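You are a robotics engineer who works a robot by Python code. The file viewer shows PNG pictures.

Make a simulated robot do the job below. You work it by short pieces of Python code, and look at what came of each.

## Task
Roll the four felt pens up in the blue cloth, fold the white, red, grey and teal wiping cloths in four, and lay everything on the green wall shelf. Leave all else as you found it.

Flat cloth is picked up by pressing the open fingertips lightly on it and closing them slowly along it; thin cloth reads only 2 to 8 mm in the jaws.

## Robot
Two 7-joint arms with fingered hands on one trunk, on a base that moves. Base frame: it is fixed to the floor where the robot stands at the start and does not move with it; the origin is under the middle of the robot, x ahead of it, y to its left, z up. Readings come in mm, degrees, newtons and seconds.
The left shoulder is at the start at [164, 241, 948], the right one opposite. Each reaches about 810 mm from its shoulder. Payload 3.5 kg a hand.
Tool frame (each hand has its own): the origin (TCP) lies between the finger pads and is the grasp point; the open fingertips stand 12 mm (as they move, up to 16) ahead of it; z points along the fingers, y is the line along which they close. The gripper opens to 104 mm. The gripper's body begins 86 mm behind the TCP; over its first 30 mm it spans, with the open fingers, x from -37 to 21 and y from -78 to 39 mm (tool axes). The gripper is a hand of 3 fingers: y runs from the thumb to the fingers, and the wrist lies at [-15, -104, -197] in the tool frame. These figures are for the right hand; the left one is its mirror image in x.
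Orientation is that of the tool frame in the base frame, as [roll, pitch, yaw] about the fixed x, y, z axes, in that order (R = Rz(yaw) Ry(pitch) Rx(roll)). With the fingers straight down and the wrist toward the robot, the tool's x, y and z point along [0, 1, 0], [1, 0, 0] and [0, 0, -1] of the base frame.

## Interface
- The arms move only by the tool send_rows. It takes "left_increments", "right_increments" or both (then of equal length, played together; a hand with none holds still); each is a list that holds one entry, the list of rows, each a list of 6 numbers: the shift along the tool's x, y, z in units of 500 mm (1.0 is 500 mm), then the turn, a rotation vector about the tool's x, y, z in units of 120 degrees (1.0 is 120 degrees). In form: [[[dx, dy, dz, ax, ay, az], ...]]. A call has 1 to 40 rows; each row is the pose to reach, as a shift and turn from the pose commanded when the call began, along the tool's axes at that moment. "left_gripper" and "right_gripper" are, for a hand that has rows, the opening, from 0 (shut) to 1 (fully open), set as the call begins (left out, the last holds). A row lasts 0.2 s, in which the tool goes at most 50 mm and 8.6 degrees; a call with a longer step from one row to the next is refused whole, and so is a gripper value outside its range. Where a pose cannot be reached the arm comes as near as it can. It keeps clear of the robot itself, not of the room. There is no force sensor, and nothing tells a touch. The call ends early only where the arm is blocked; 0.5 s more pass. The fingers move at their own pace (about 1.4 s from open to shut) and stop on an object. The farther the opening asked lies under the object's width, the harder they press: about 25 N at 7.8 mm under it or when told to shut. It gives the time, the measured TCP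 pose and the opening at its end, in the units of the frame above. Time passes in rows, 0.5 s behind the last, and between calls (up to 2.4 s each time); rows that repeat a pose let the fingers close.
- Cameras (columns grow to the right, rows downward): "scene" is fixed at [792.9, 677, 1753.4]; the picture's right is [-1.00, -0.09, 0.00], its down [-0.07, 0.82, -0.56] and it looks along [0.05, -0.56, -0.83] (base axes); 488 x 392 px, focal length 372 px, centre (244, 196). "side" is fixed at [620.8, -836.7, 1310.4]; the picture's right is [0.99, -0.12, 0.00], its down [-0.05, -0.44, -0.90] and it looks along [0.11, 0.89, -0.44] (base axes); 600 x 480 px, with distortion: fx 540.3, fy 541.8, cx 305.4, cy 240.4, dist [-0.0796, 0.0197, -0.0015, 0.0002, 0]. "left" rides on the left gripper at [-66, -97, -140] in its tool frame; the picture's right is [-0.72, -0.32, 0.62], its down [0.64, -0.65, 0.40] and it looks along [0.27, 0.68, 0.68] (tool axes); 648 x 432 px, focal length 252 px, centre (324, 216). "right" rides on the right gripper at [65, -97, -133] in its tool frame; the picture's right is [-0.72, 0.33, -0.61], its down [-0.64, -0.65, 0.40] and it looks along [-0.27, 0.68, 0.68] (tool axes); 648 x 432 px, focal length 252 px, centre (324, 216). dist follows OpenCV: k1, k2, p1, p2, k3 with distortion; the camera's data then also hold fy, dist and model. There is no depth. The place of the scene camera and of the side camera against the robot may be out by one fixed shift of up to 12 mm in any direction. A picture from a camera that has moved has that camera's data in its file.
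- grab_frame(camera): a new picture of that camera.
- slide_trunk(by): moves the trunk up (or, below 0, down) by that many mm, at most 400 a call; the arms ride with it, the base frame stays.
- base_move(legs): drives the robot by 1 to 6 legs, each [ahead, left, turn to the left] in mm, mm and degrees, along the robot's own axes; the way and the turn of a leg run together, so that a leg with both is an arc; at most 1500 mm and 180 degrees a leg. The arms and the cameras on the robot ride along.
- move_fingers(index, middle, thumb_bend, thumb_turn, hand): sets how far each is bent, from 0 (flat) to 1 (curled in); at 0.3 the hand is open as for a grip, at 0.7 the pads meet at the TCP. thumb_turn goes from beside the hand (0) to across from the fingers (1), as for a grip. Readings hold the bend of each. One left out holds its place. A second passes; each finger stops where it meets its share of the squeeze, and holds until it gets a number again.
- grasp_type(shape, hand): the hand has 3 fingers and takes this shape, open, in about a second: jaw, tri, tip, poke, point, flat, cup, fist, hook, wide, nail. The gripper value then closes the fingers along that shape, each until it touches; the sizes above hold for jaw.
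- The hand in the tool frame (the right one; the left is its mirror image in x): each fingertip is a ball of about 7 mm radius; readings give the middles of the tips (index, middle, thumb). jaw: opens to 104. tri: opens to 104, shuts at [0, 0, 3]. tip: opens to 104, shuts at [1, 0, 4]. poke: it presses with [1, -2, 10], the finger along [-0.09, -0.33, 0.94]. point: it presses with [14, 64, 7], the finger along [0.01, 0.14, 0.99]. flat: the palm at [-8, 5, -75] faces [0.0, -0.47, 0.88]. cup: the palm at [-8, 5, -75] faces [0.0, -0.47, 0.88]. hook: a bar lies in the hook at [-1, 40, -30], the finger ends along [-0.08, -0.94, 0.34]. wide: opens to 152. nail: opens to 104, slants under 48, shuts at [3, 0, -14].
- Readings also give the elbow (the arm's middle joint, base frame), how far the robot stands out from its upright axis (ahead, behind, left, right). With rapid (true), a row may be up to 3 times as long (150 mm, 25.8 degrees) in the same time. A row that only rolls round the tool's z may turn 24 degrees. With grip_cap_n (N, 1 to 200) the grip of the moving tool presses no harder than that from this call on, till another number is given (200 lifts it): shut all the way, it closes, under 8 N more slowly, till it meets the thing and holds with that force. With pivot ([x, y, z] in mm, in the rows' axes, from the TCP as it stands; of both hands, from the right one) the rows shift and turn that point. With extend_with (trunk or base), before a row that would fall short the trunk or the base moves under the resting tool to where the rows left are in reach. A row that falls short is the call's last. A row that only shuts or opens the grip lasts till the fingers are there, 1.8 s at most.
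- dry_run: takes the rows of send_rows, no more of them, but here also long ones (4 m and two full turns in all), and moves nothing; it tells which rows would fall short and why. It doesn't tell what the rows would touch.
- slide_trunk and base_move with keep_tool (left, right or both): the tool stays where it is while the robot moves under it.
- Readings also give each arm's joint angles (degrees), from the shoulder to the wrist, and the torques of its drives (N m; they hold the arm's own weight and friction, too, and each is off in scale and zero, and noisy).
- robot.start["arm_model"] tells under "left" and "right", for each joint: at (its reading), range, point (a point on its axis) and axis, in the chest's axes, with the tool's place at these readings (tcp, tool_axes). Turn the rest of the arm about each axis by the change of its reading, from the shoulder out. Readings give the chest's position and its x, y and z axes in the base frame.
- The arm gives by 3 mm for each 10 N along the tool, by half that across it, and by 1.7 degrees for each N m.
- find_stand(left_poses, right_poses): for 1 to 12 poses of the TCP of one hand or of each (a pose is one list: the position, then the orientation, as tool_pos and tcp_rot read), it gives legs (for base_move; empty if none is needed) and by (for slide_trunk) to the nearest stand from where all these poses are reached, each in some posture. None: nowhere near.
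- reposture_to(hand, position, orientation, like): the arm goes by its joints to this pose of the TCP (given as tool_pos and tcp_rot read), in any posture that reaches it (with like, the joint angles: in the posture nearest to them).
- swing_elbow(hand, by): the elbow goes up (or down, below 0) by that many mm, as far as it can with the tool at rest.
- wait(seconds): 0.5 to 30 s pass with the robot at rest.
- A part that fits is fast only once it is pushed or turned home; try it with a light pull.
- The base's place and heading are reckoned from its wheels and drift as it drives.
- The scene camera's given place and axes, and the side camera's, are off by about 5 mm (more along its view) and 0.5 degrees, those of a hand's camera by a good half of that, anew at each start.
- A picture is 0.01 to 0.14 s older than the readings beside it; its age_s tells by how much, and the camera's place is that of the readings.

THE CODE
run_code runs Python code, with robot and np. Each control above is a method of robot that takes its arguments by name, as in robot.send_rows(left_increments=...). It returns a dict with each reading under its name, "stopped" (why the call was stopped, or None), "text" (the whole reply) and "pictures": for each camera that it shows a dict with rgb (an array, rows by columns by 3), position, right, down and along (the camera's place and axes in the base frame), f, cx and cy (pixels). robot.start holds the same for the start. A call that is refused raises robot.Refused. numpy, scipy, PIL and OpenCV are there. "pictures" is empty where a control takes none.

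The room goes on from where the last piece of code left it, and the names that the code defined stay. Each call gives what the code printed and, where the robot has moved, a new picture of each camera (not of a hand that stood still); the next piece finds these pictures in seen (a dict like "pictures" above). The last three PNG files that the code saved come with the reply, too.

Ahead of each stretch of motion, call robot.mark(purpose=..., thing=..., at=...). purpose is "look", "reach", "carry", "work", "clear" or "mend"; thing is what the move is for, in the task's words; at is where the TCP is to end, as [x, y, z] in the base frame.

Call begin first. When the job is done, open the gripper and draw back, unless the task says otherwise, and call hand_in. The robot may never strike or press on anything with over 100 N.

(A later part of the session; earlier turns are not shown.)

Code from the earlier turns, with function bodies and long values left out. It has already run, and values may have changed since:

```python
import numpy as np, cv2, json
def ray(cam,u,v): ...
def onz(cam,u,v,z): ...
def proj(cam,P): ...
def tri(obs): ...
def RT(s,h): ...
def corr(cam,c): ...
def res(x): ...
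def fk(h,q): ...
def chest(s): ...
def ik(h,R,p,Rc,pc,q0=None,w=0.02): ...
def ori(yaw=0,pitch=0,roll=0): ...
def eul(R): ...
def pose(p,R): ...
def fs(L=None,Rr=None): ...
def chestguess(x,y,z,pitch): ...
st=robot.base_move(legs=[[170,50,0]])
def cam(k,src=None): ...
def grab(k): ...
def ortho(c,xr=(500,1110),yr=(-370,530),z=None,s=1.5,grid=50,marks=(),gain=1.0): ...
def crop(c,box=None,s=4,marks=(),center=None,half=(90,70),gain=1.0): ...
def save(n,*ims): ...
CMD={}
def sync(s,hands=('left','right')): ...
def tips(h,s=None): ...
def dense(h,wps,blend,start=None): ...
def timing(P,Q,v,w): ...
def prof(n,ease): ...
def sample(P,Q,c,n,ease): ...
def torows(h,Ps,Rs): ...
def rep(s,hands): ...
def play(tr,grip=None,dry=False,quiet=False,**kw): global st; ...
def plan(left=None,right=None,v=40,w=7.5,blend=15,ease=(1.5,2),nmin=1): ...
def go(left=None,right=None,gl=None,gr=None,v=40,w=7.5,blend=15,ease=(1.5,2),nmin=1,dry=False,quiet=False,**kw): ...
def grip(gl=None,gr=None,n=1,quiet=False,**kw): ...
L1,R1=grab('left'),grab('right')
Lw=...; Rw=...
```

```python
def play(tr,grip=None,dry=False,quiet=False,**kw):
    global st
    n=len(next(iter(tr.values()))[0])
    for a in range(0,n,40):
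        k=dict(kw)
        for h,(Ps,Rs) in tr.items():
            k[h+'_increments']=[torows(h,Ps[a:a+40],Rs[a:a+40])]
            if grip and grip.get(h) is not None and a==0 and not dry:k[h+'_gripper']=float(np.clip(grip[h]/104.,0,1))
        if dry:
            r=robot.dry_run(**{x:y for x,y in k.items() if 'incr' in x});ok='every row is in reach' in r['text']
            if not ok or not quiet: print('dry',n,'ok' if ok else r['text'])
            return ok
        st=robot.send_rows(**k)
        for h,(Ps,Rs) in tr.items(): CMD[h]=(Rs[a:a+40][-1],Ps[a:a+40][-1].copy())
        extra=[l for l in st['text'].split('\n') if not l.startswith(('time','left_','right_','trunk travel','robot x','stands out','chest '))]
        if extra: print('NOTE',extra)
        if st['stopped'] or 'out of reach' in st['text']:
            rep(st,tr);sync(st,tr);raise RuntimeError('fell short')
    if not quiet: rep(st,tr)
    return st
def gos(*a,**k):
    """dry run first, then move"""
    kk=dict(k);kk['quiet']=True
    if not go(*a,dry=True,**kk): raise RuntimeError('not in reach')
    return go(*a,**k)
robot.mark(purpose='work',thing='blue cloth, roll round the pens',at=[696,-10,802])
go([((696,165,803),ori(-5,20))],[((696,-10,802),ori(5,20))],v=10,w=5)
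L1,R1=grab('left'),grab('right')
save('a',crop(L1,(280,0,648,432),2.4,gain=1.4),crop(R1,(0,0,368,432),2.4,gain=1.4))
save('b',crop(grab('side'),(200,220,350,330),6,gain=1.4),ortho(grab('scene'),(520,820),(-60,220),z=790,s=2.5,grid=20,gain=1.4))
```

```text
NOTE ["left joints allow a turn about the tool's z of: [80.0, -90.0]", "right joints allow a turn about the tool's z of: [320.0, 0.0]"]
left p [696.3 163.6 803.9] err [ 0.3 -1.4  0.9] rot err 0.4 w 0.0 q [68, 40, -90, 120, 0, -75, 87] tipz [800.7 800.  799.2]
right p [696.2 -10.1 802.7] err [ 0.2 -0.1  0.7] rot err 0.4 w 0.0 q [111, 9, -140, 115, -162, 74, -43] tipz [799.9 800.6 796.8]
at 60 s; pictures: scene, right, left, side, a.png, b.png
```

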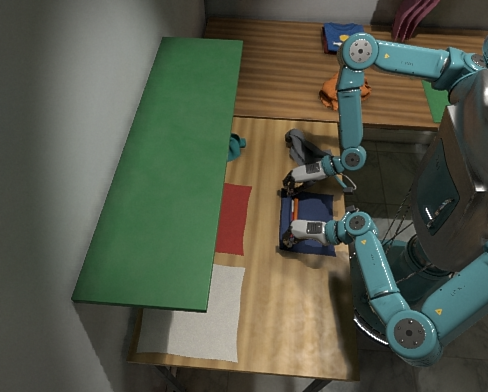

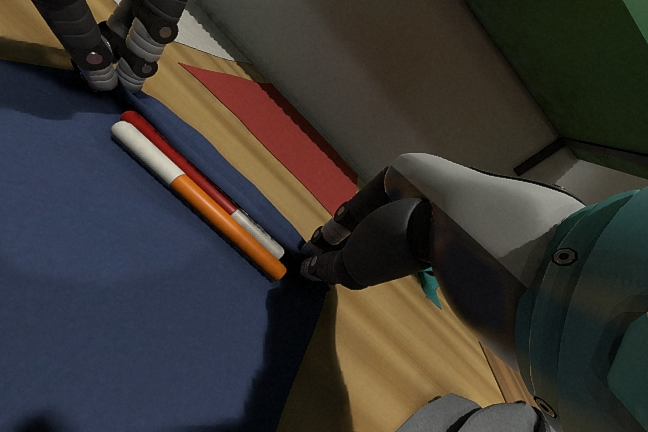

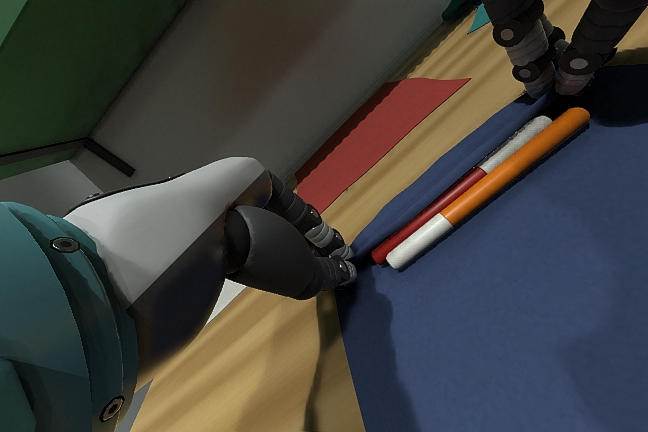

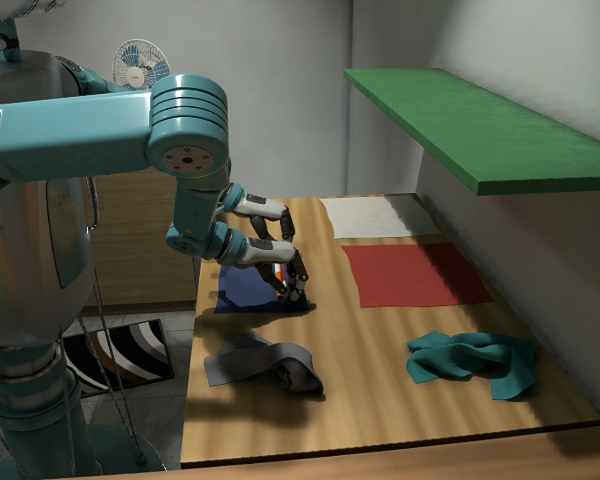

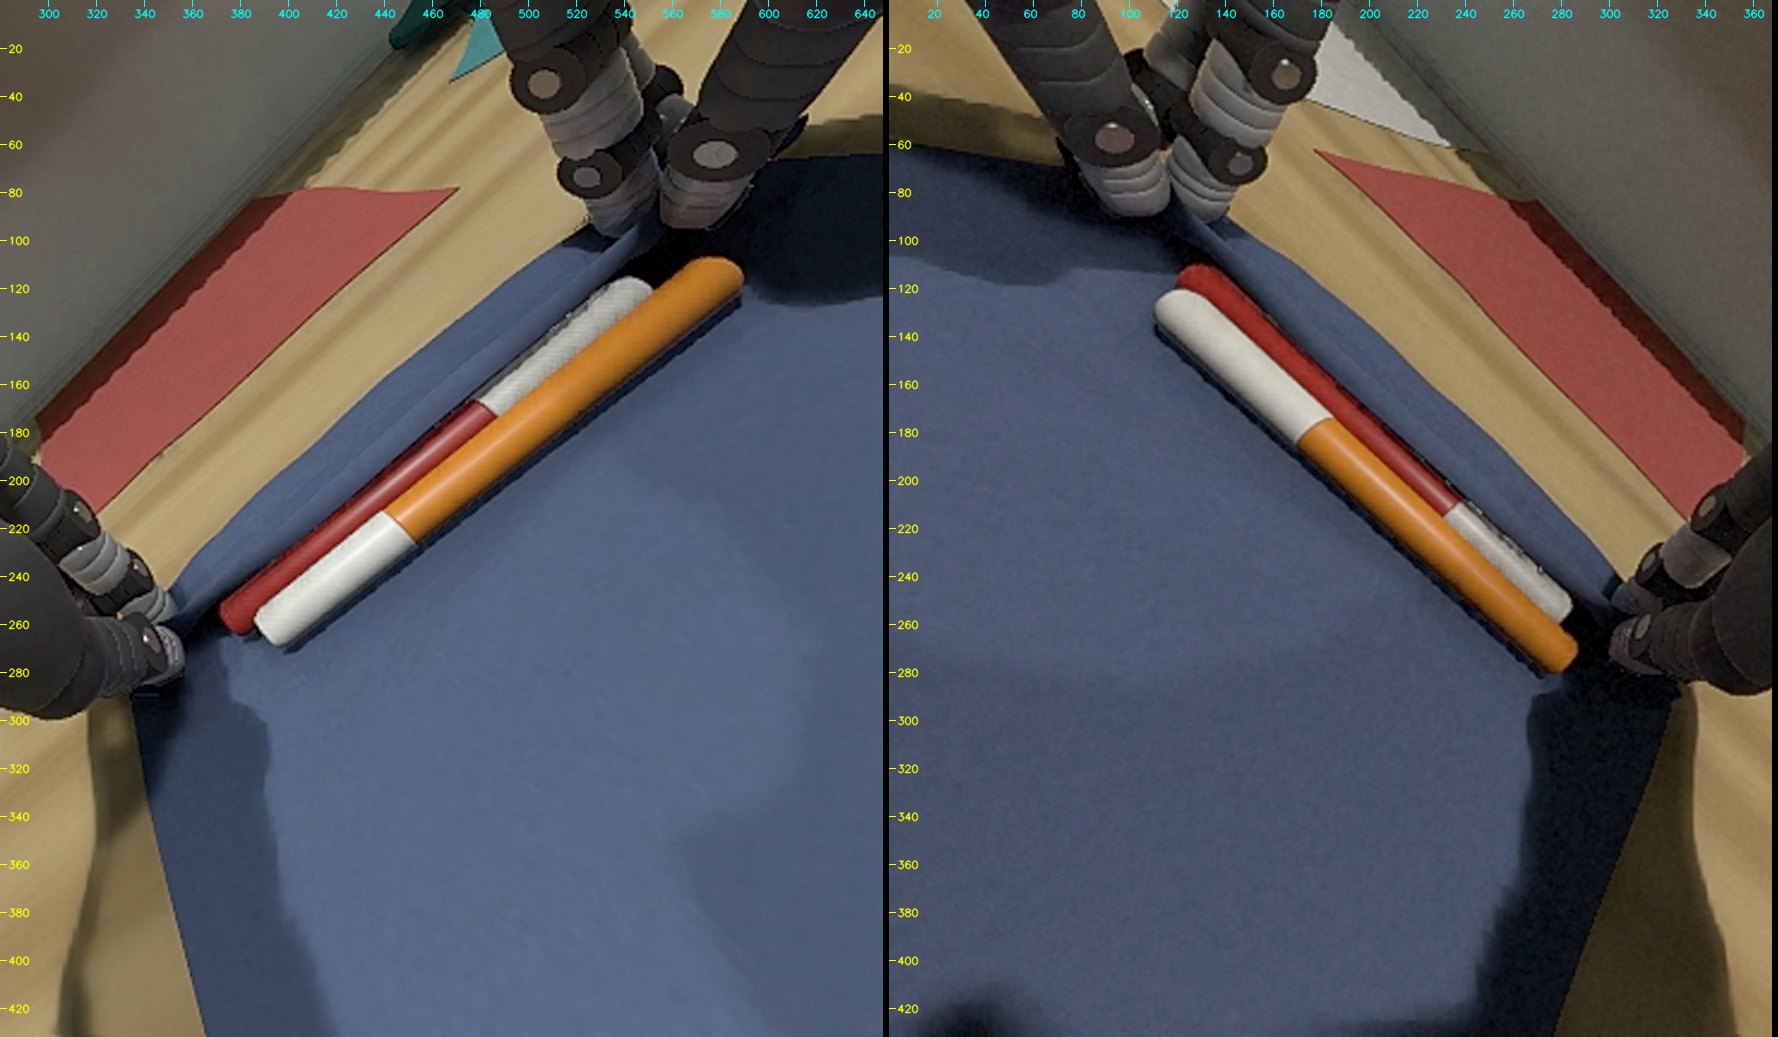

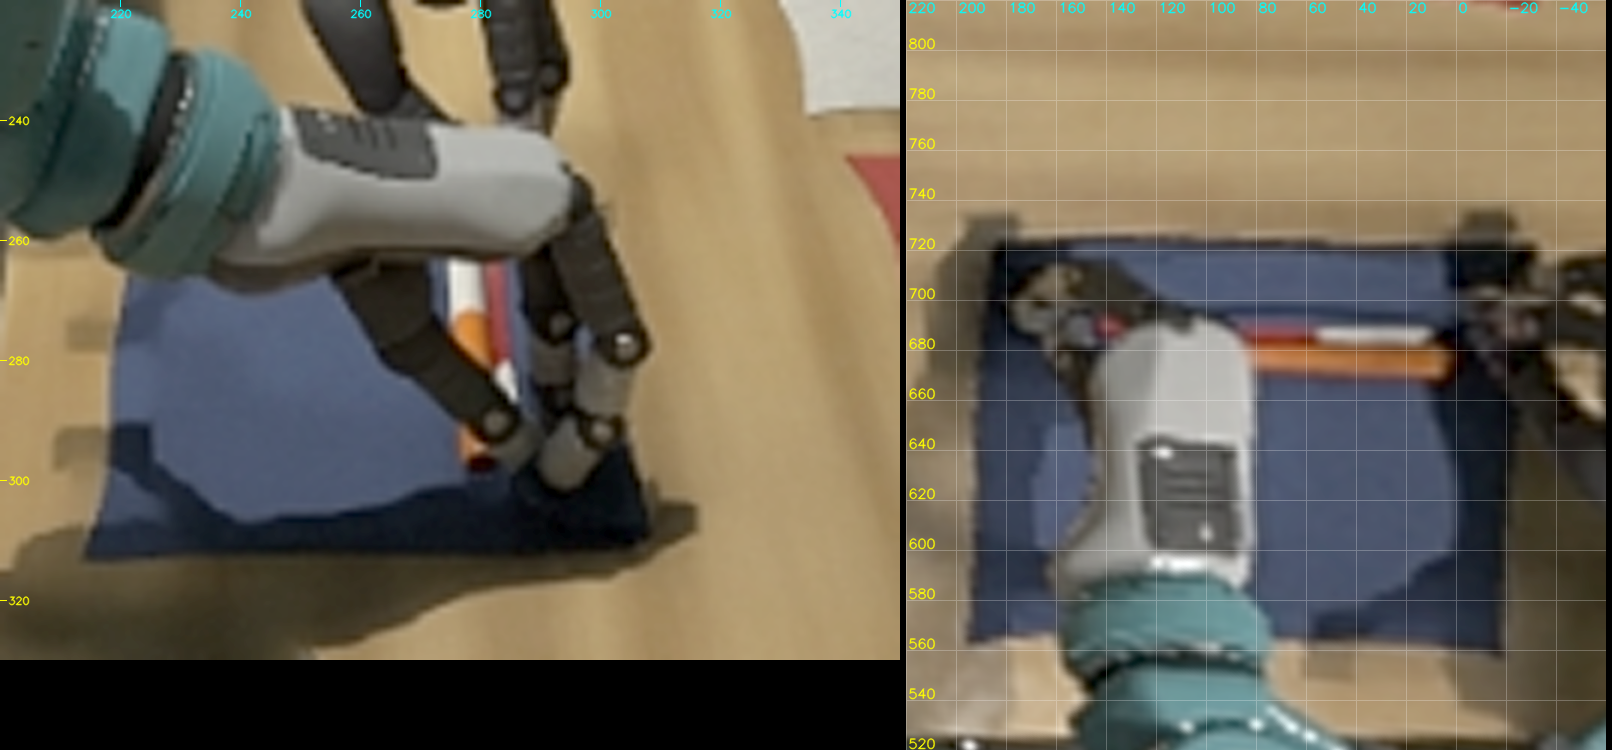

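```python
robot.mark(purpose='work',thing='blue cloth, roll round the pens',at=[688,-10,803])
go([((688,165,804),ori(-5,16))],[((688,-10,803),ori(5,16))],gl=24,gr=24,nmin=4,v=10,w=5)
L1,R1=grab('left'),grab('right')
save('a',crop(L1,(280,0,648,432),2.4,gain=1.4),crop(R1,(0,0,368,432),2.4,gain=1.4))
save('b',crop(grab('side'),(200,220,350,330),6,gain=1.4),ortho(grab('scene'),(520,820),(-60,220),z=790,s=2.5,grid=20,gain=1.4))
```

```text
NOTE ["left joints allow a turn about the tool's z of: [70.0, -50.0]", "right joints allow a turn about the tool's z of: [320.0, -10.0]"]
left p [688.9 165.4 805.2] err [0.9 0.4 1.2] rot err 0.3 w 24.4 q [69, 40, -89, 121, 6, -76, 85] tipz [806.8 807.1 796.8]
right p [687.7 -10.4 803.4] err [-0.3 -0.4  0.4] rot err 0.1 w 25.2 q [110, 12, -136, 116, -159, 72, -49] tipz [804.4 805.6 794.4]
at 61 s; pictures: scene, right, left, side, a.png, b.png
```

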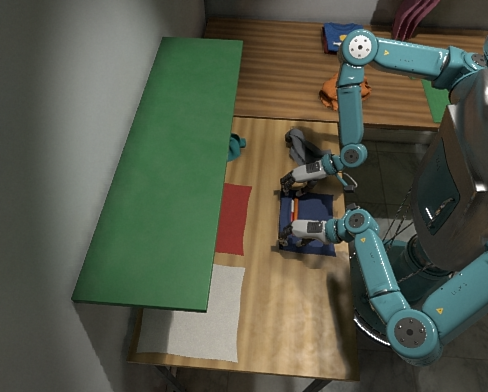

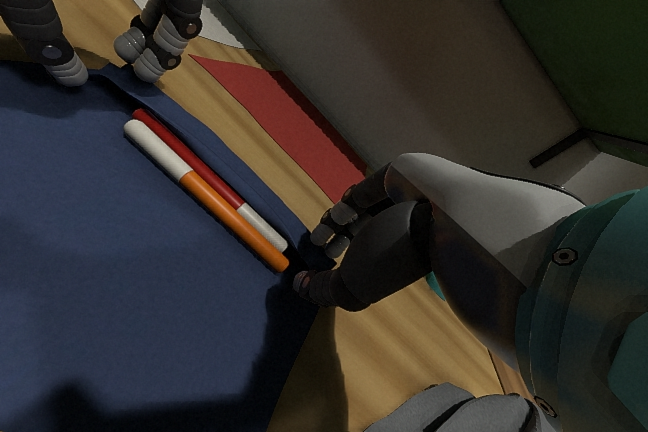

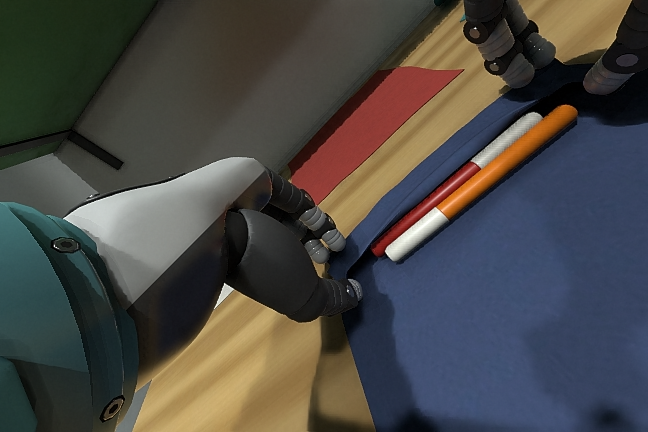

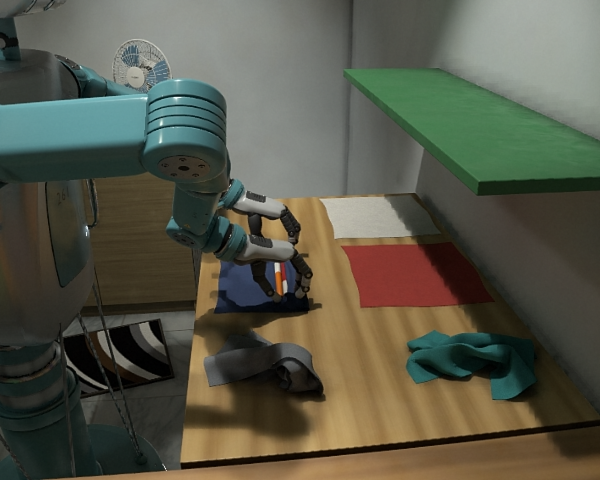

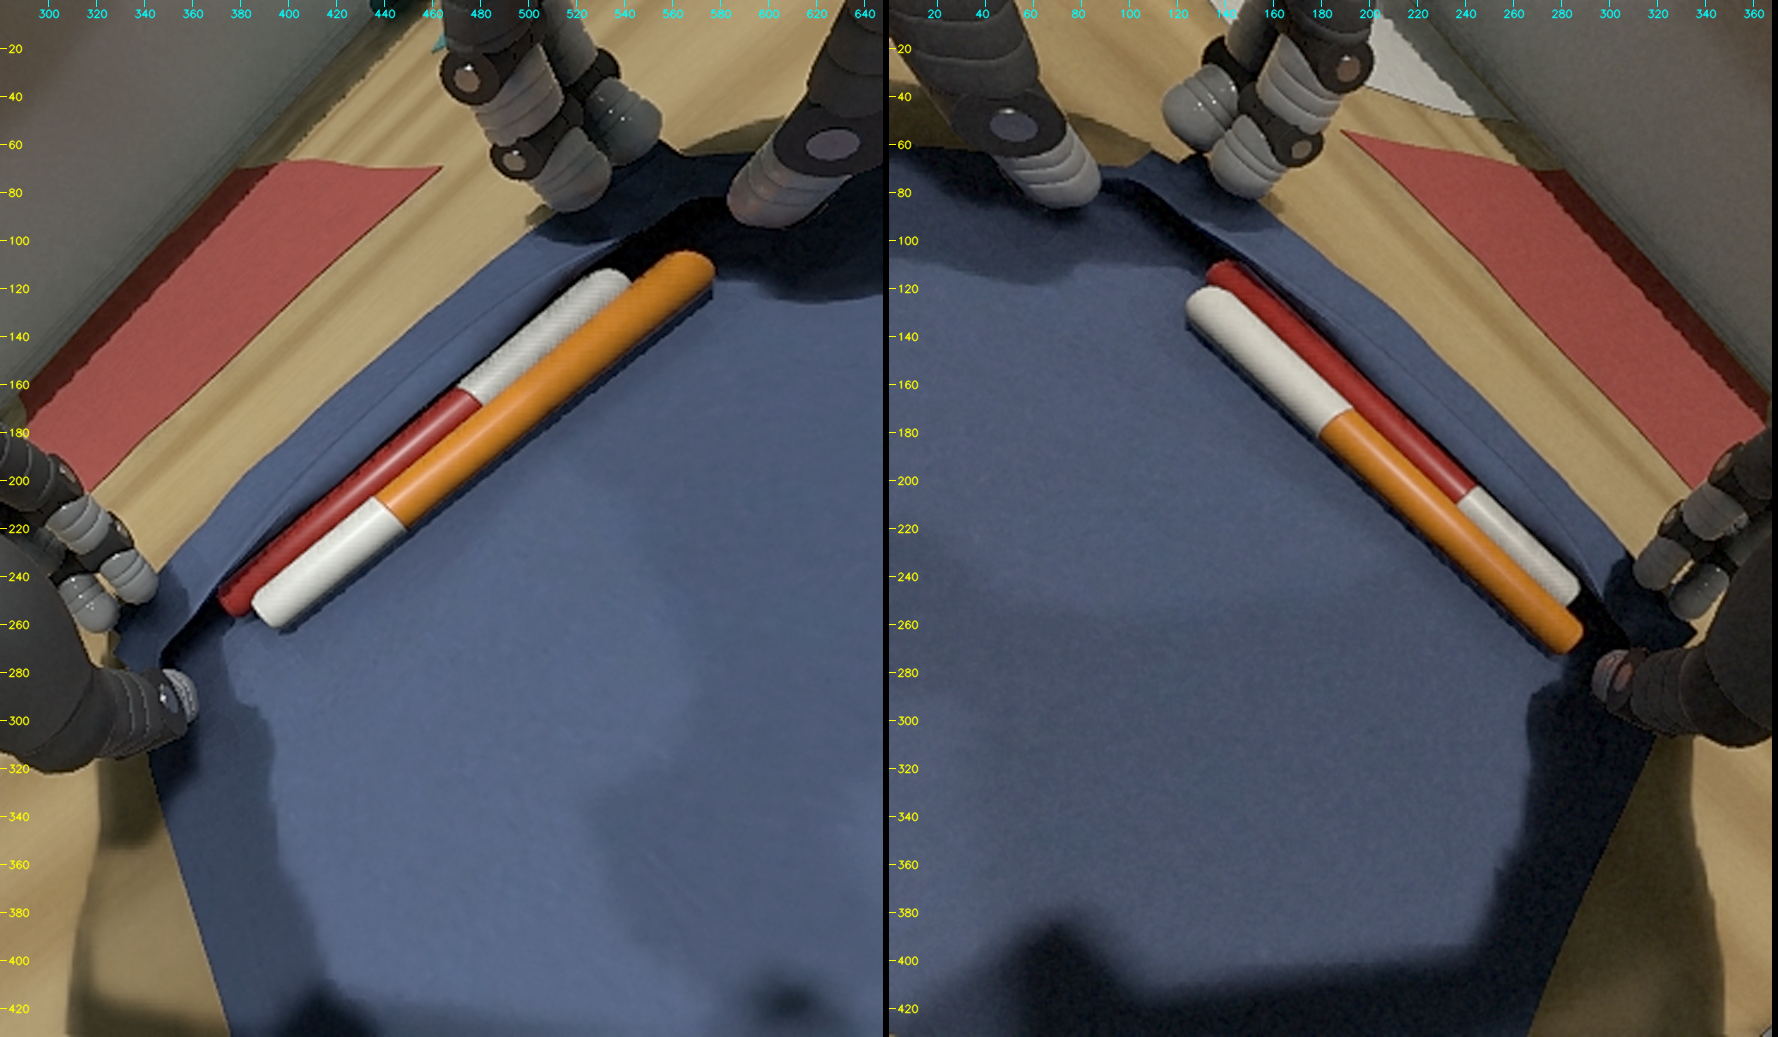

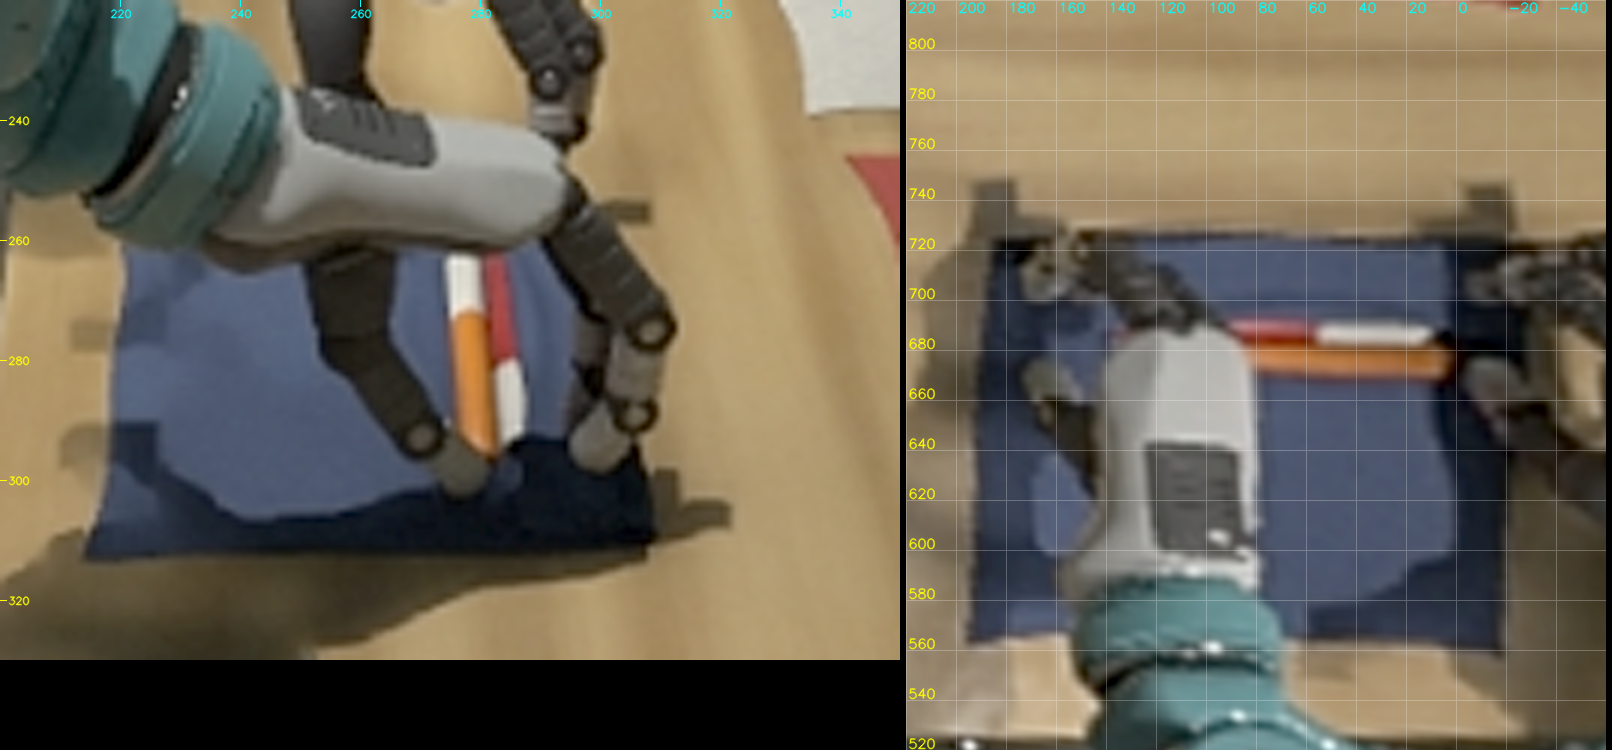

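```python
def avg(k,n=6):
    cs_=[grab(k) for i in range(n)];c=dict(cs_[-1]);c['rgb']=np.mean([x['rgb'] for x in cs_],0).round().astype('uint8');return c
Sd=avg('side');L1=avg('left');R1=avg('right')
save('a',crop(Sd,(255,250,325,325),12,gain=2.2))
save('b',crop(L1,(440,40,620,160),5,gain=2),crop(R1,(40,40,220,160),5,gain=2))
save('c',crop(L1,(300,180,440,310),6,gain=2),crop(R1,(220,180,360,310),6,gain=2))
```

```text
at 61 s; pictures: a.png, b.png, c.png
```

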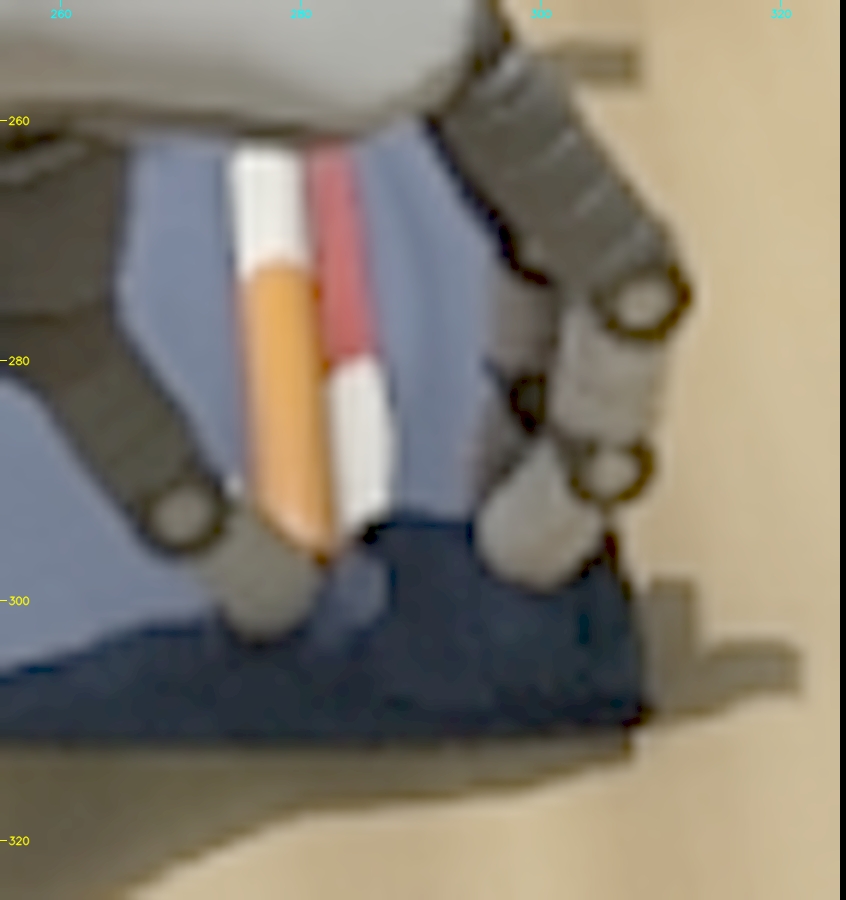

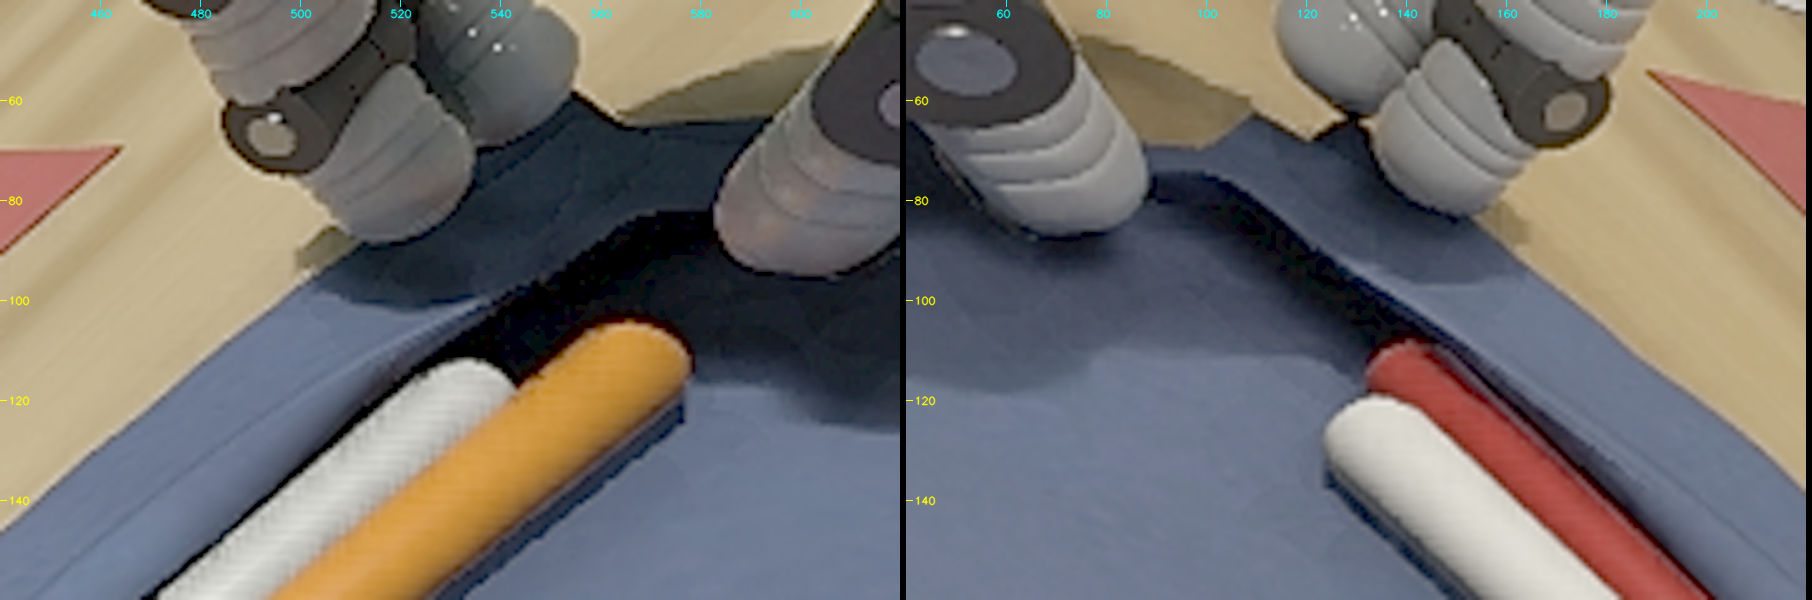

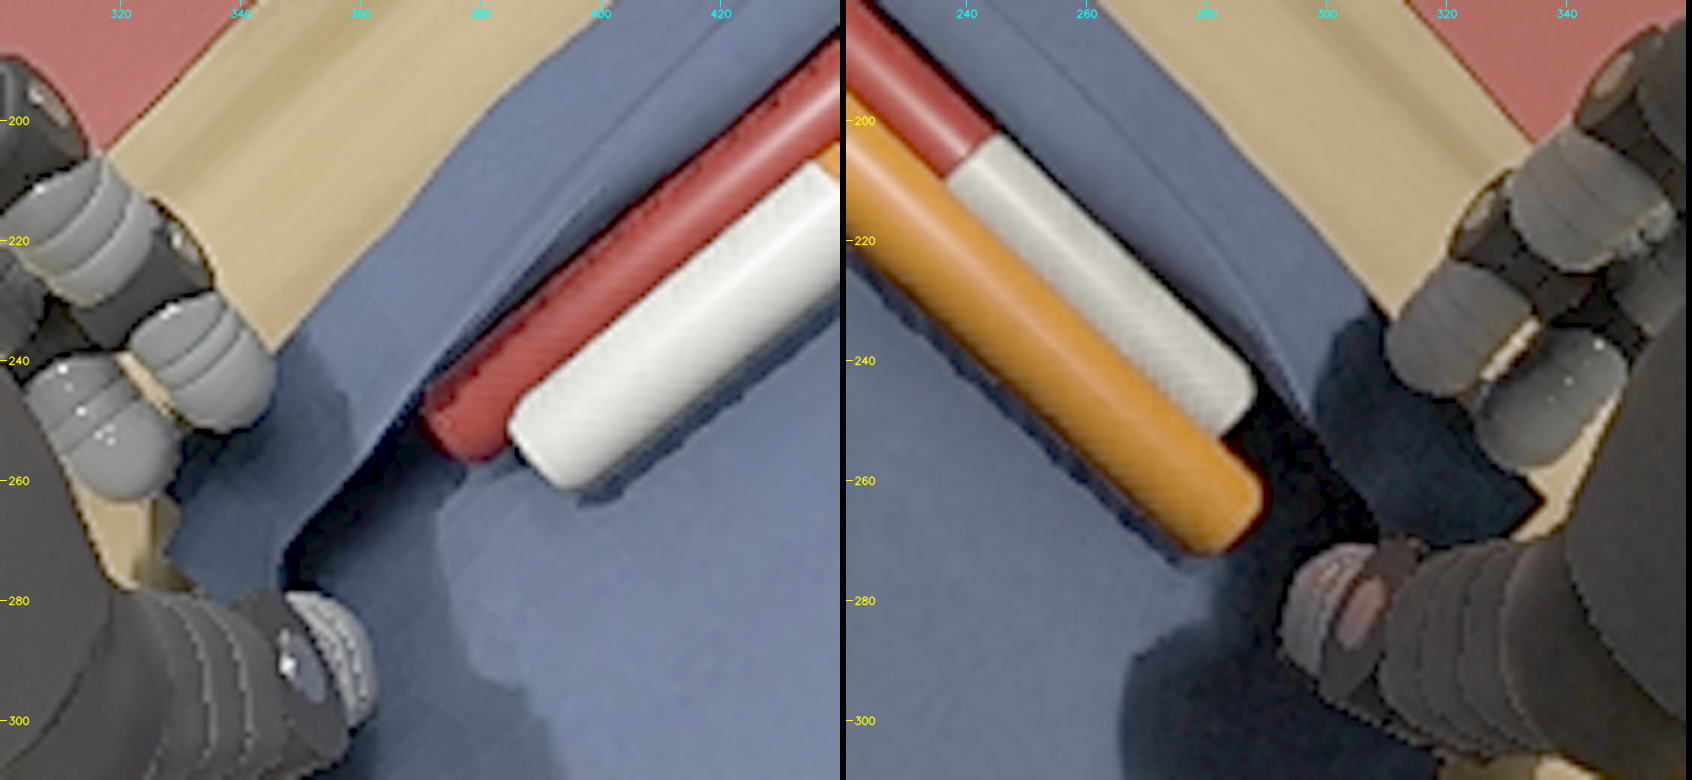

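```python
def onx(c,u,v,x):
    o,d=ray(c,u,v);return o+d*(x-o[0])/d[0]
for nm,c,px in(('L',L1,[(346,239),(365,218),(380,197),(400,182),(442,144),(470,118),(500,96),(554,58)]),('R',R1,[(309,232),(283,201),(262,181),(220,124),(190,103),(164,90),(130,63),(336,263)])):
    for u,v in px: print(nm,(u,v),onx(c,u,v,724),onx(c,u,v,716))
print(tri([(L1,554,58),(R1,336,263)]),tri([(L1,327.5,272),(R1,109,62.5)]))
print(tips('left'),tips('right'))
save('a',ortho(L1,(640,760),(-50,210),z=795,s=5,grid=10,gain=1.6))
save('b',ortho(R1,(640,760),(-50,210),z=795,s=5,grid=10,gain=1.6))
save('c',ortho(avg('scene'),(640,760),(-50,210),z=795,s=5,grid=10,gain=1.6))
```

```text
L (346, 239) [724.  153.9 792.6] [716.  151.9 798.3]
L (365, 218) [724.  130.7 795.2] [716.  129.8 800.8]
L (380, 197) [724.  111.  800.2] [716.  111.1 805.5]
L (400, 182) [724.   92.5 797.9] [716.   93.4 803.3]
L (442, 144) [724.   52.7 797.4] [716.   55.6 802.8]
L (470, 118) [724.   27.7 797.6] [716.   31.8 803. ]
L (500, 96) [724.    3.9 794.1] [716.    9.1 799.7]
L (554, 58) [724.  -36.7 787.1] [716.  -29.5 793.1]
R (309, 232) [724.    2.6 789.9] [716.    4.5 795.2]
R (283, 201) [724.   36.2 794.4] [716.   36.6 799.5]
R (262, 181) [724.   58.9 794.4] [716.   58.2 799.5]
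R (220, 124) [724.  108.1 805.1] [716.  105.1 809.7]
R (190, 103) [724.  132.8 800.3] [716.  128.7 805.1]
R (164, 90) [724.  152.2 793. ] [716.  147.2 798.1]
R (130, 63) [724.  179.8 789.8] [716.  173.6 795. ]
R (336, 263) [724.  -34.5 785.8] [716.  -30.9 791.3]
(array([718.4, -31.9, 790.5]), [0.7, 0.7]) (array([712.6, 182.5, 787.5]), [1.2, 1.2])
[[707.5 158.3 806.8]
 [710.9 174.7 807.1]
 [670.8 167.2 796.8]] [[706.4  -2.1 804.4]
 [708.  -19.2 805.6]
 [669.3 -12.5 794.4]]
at 61 s; pictures: a.png, b.png, c.png
```

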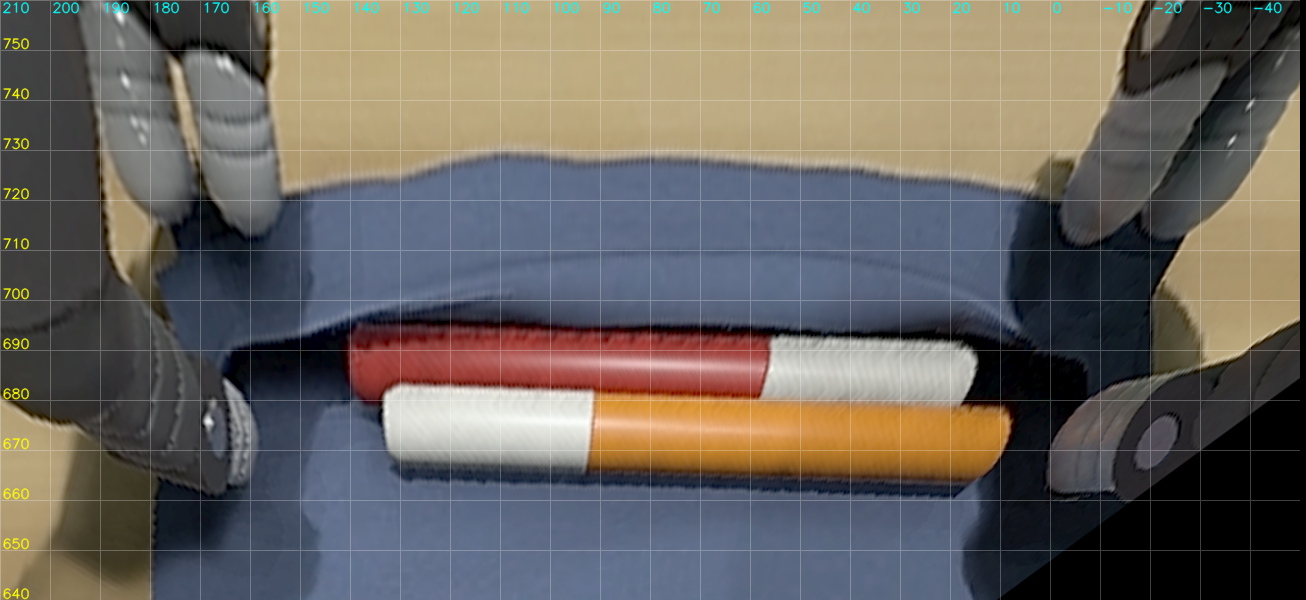

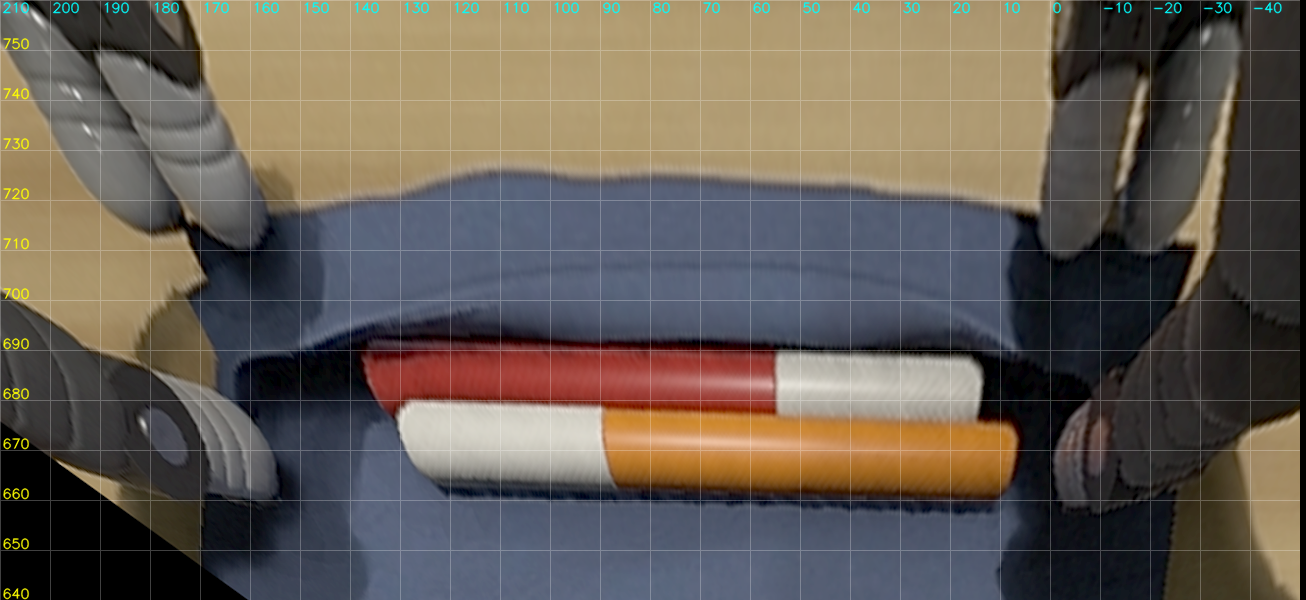

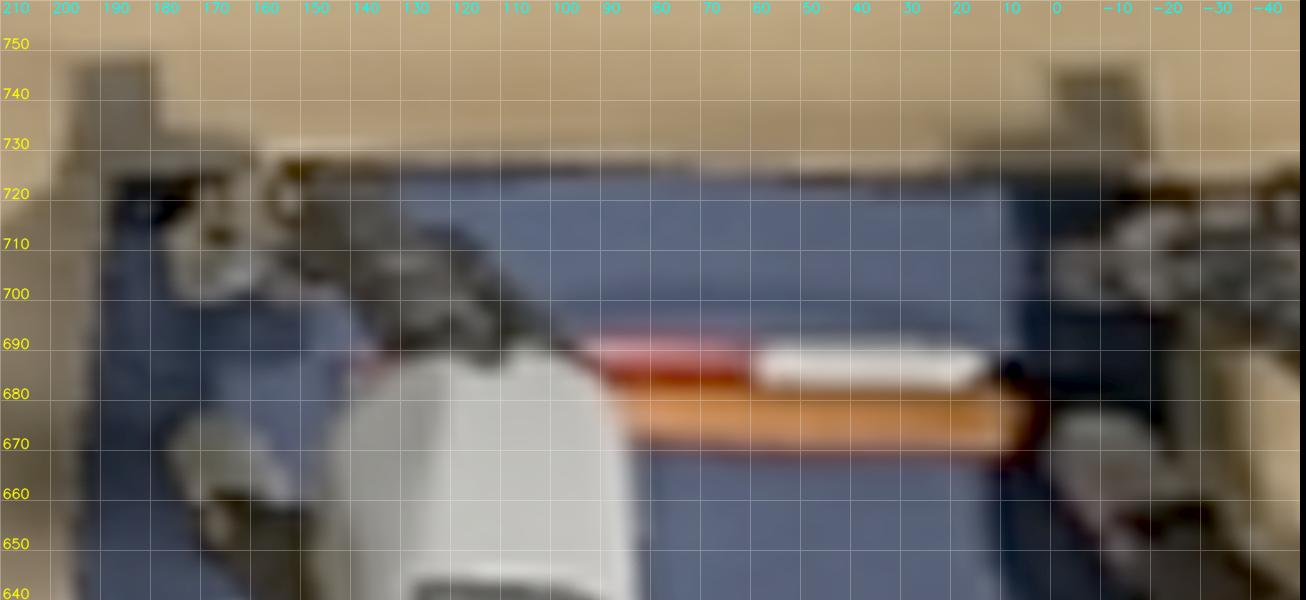

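```python
def viatip(p,R,off): return (np.array(p,float)-R@np.array(off,float),R)
RL,RR=ori(-22,-18),ori(22,-18)
oL,oR=(2.5,33,3.8),(-2.5,33,3.8)
def both(path,yl=133,yr=19): return [viatip((x,yl,z+0.8),RL,oL) for x,z in path],[viatip((x,yr,z),RR,oR) for x,z in path]
Lw,Rw=both([(738,815),(739,790)])
Lw=[((700,160,822),ori(-10,5))]+Lw;Rw=[((700,-5,822),ori(10,5))]+Rw
robot.mark(purpose='mend',thing='blue cloth, hem',at=Rw[-1][0].round().tolist())
gos(Lw,Rw,gl=50,gr=50,v=20,w=7.5,blend=6)
print(tips('left'),tips('right'))
L1,R1=grab('left'),grab('right')
save('a',crop(L1,(280,0,648,432),2.4,gain=1.4),crop(R1,(0,0,368,432),2.4,gain=1.4))
save('b',crop(grab('side'),(230,240,350,330),8,gain=1.6))
```

```text
NOTE ["left joints allow a turn about the tool's z of: [90.0, -60.0]", "right joints allow a turn about the tool's z of: [60.0, -20.0]"]
left p [710.4 141.9 805.5] err [ 0.3 -0.1  0.9] rot err 0.1 w 47.6 q [83, 28, -85, 90, 62, -72, 43] tipz [791.4 791.8 812.8]
right p [709.6   9.2 804.4] err [-0.5 -0.8  0.6] rot err 0.2 w 49.3 q [109, 13, -123, 85, -96, 48, -124] tipz [790.3 790.2 811.9]
[[735.6 125.6 791.4]
 [741.9 141.  791.8]
 [681.  153.9 812.8]] [[734.2  25.9 790.3]
 [741.3   9.6 790.2]
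 [679.9  -2.2 811.9]]
at 63 s; pictures: scene, right, left, side, a.png, b.png
```

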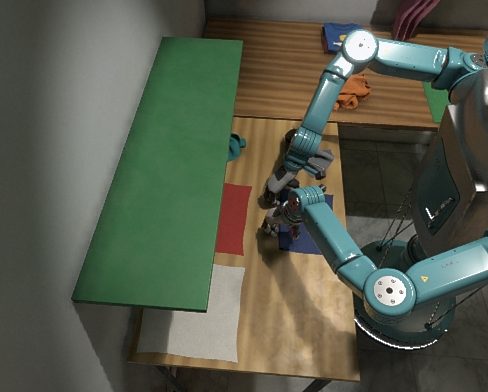

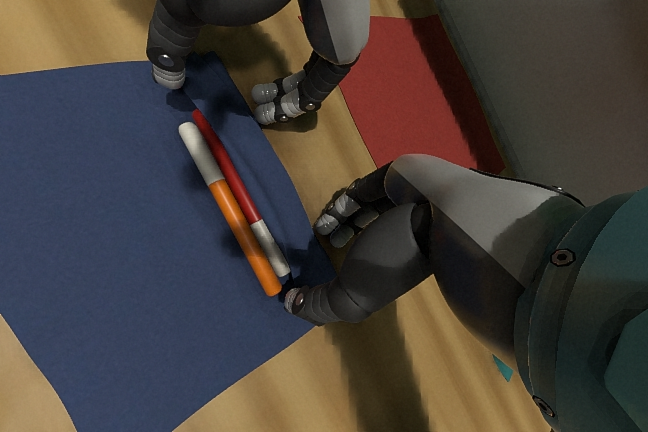

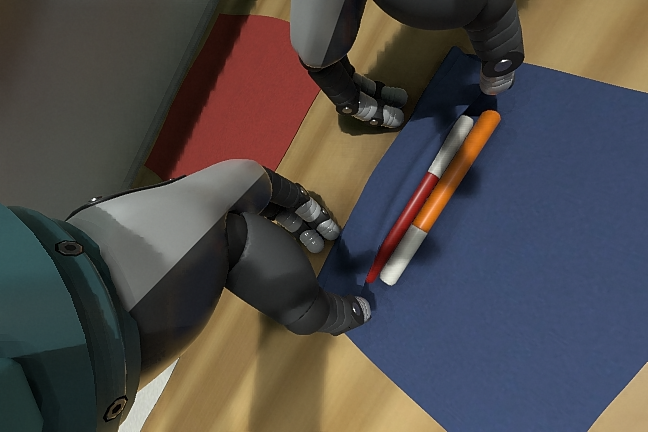

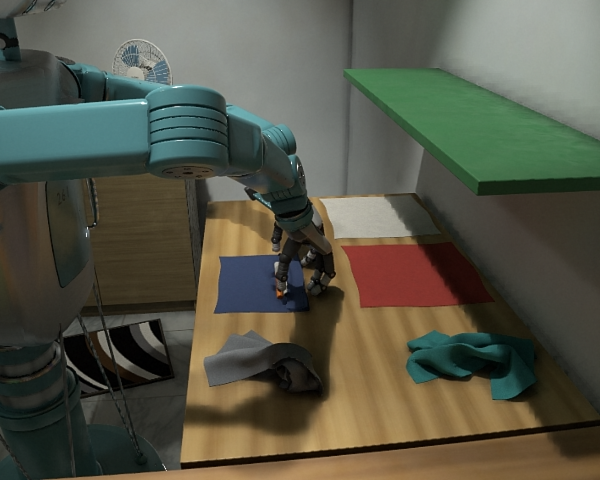

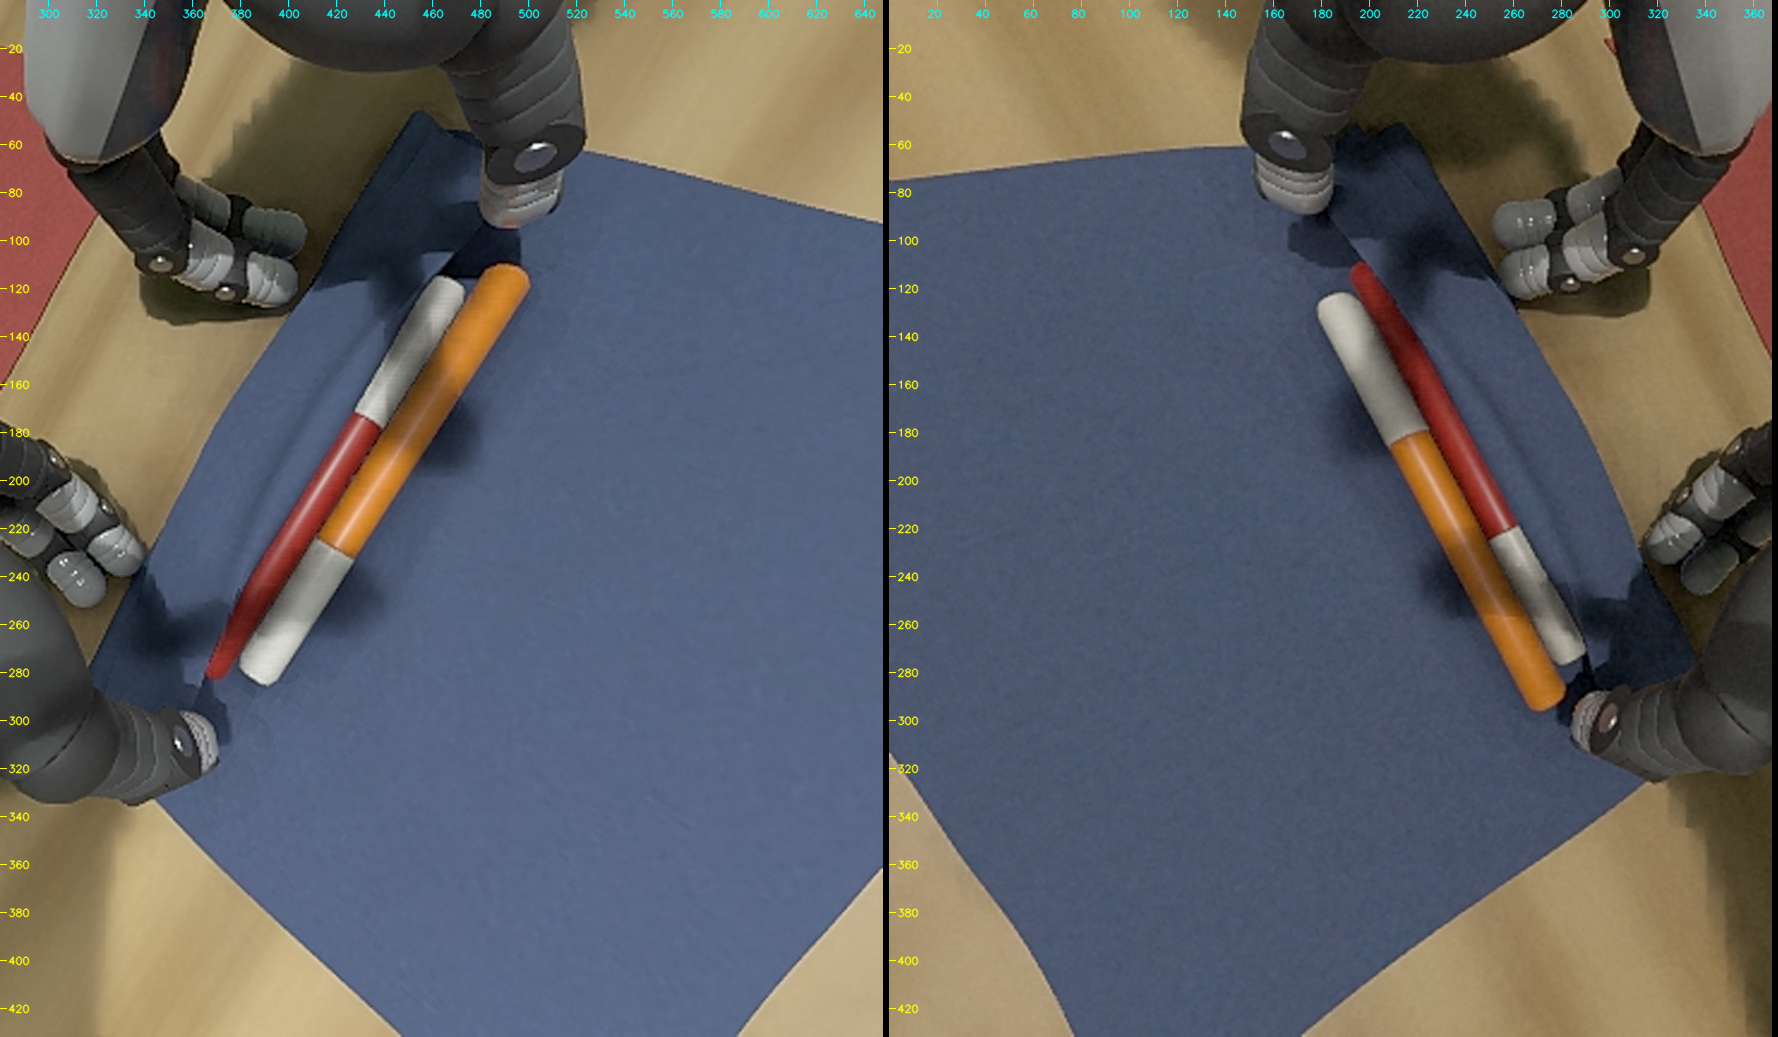

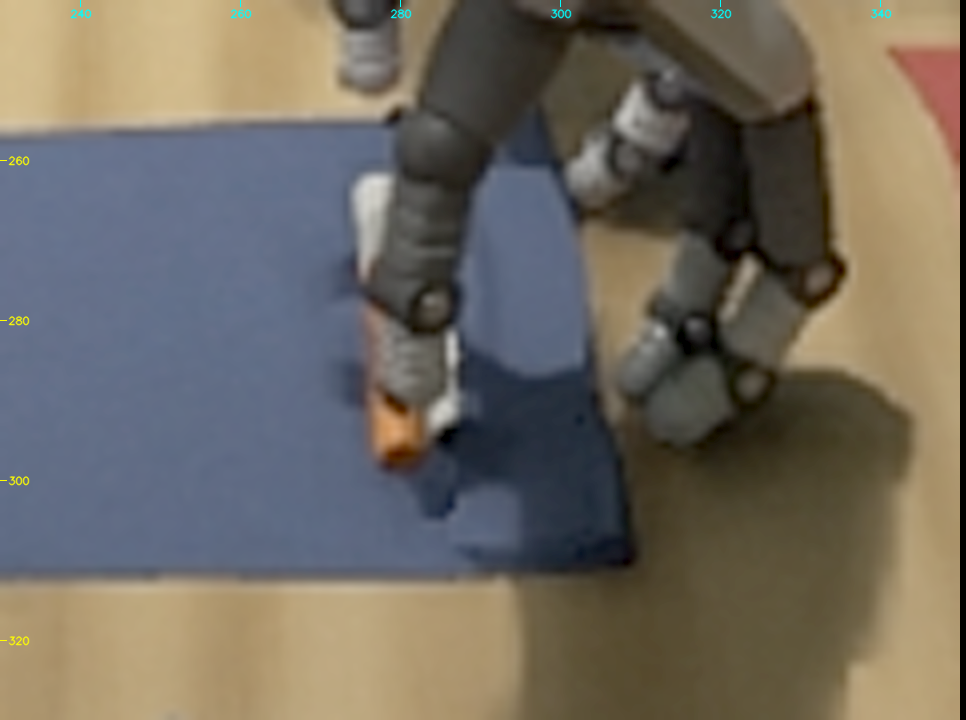

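```python
robot.mark(purpose='mend',thing='blue cloth, hem',at=[680,9,817])
path=[(729.5,789.5),(728,793),(724.5,798),(719.5,801.5),(713,802.8),(703,802.8)]
Lw,Rw=both([(x+4,z) for x,z in path])
go(Lw,Rw,v=7,blend=2)
L1,R1=grab('left'),grab('right')
save('a',crop(L1,(280,0,648,432),2.4,gain=1.4),crop(R1,(0,0,368,432),2.4,gain=1.4))
save('b',crop(grab('side'),(230,240,350,330),8,gain=1.6))
```

```text
NOTE ["left joints allow a turn about the tool's z of: [110.0, -60.0]", "right joints allow a turn about the tool's z of: [60.0, -30.0]"]
left p [678.5 142.1 818.5] err [0.4 0.1 1.1] rot err 0.1 w 47.6 q [85, 31, -86, 100, 61, -75, 49] tipz [804.5 804.9 825.7]
right p [677.8   8.8 817.1] err [-0.3 -1.2  0.5] rot err 0.1 w 49.3 q [112, 15, -123, 95, -100, 49, -116] tipz [803.  803.  824.5]
at 65 s; pictures: scene, right, left, side, a.png, b.png
```

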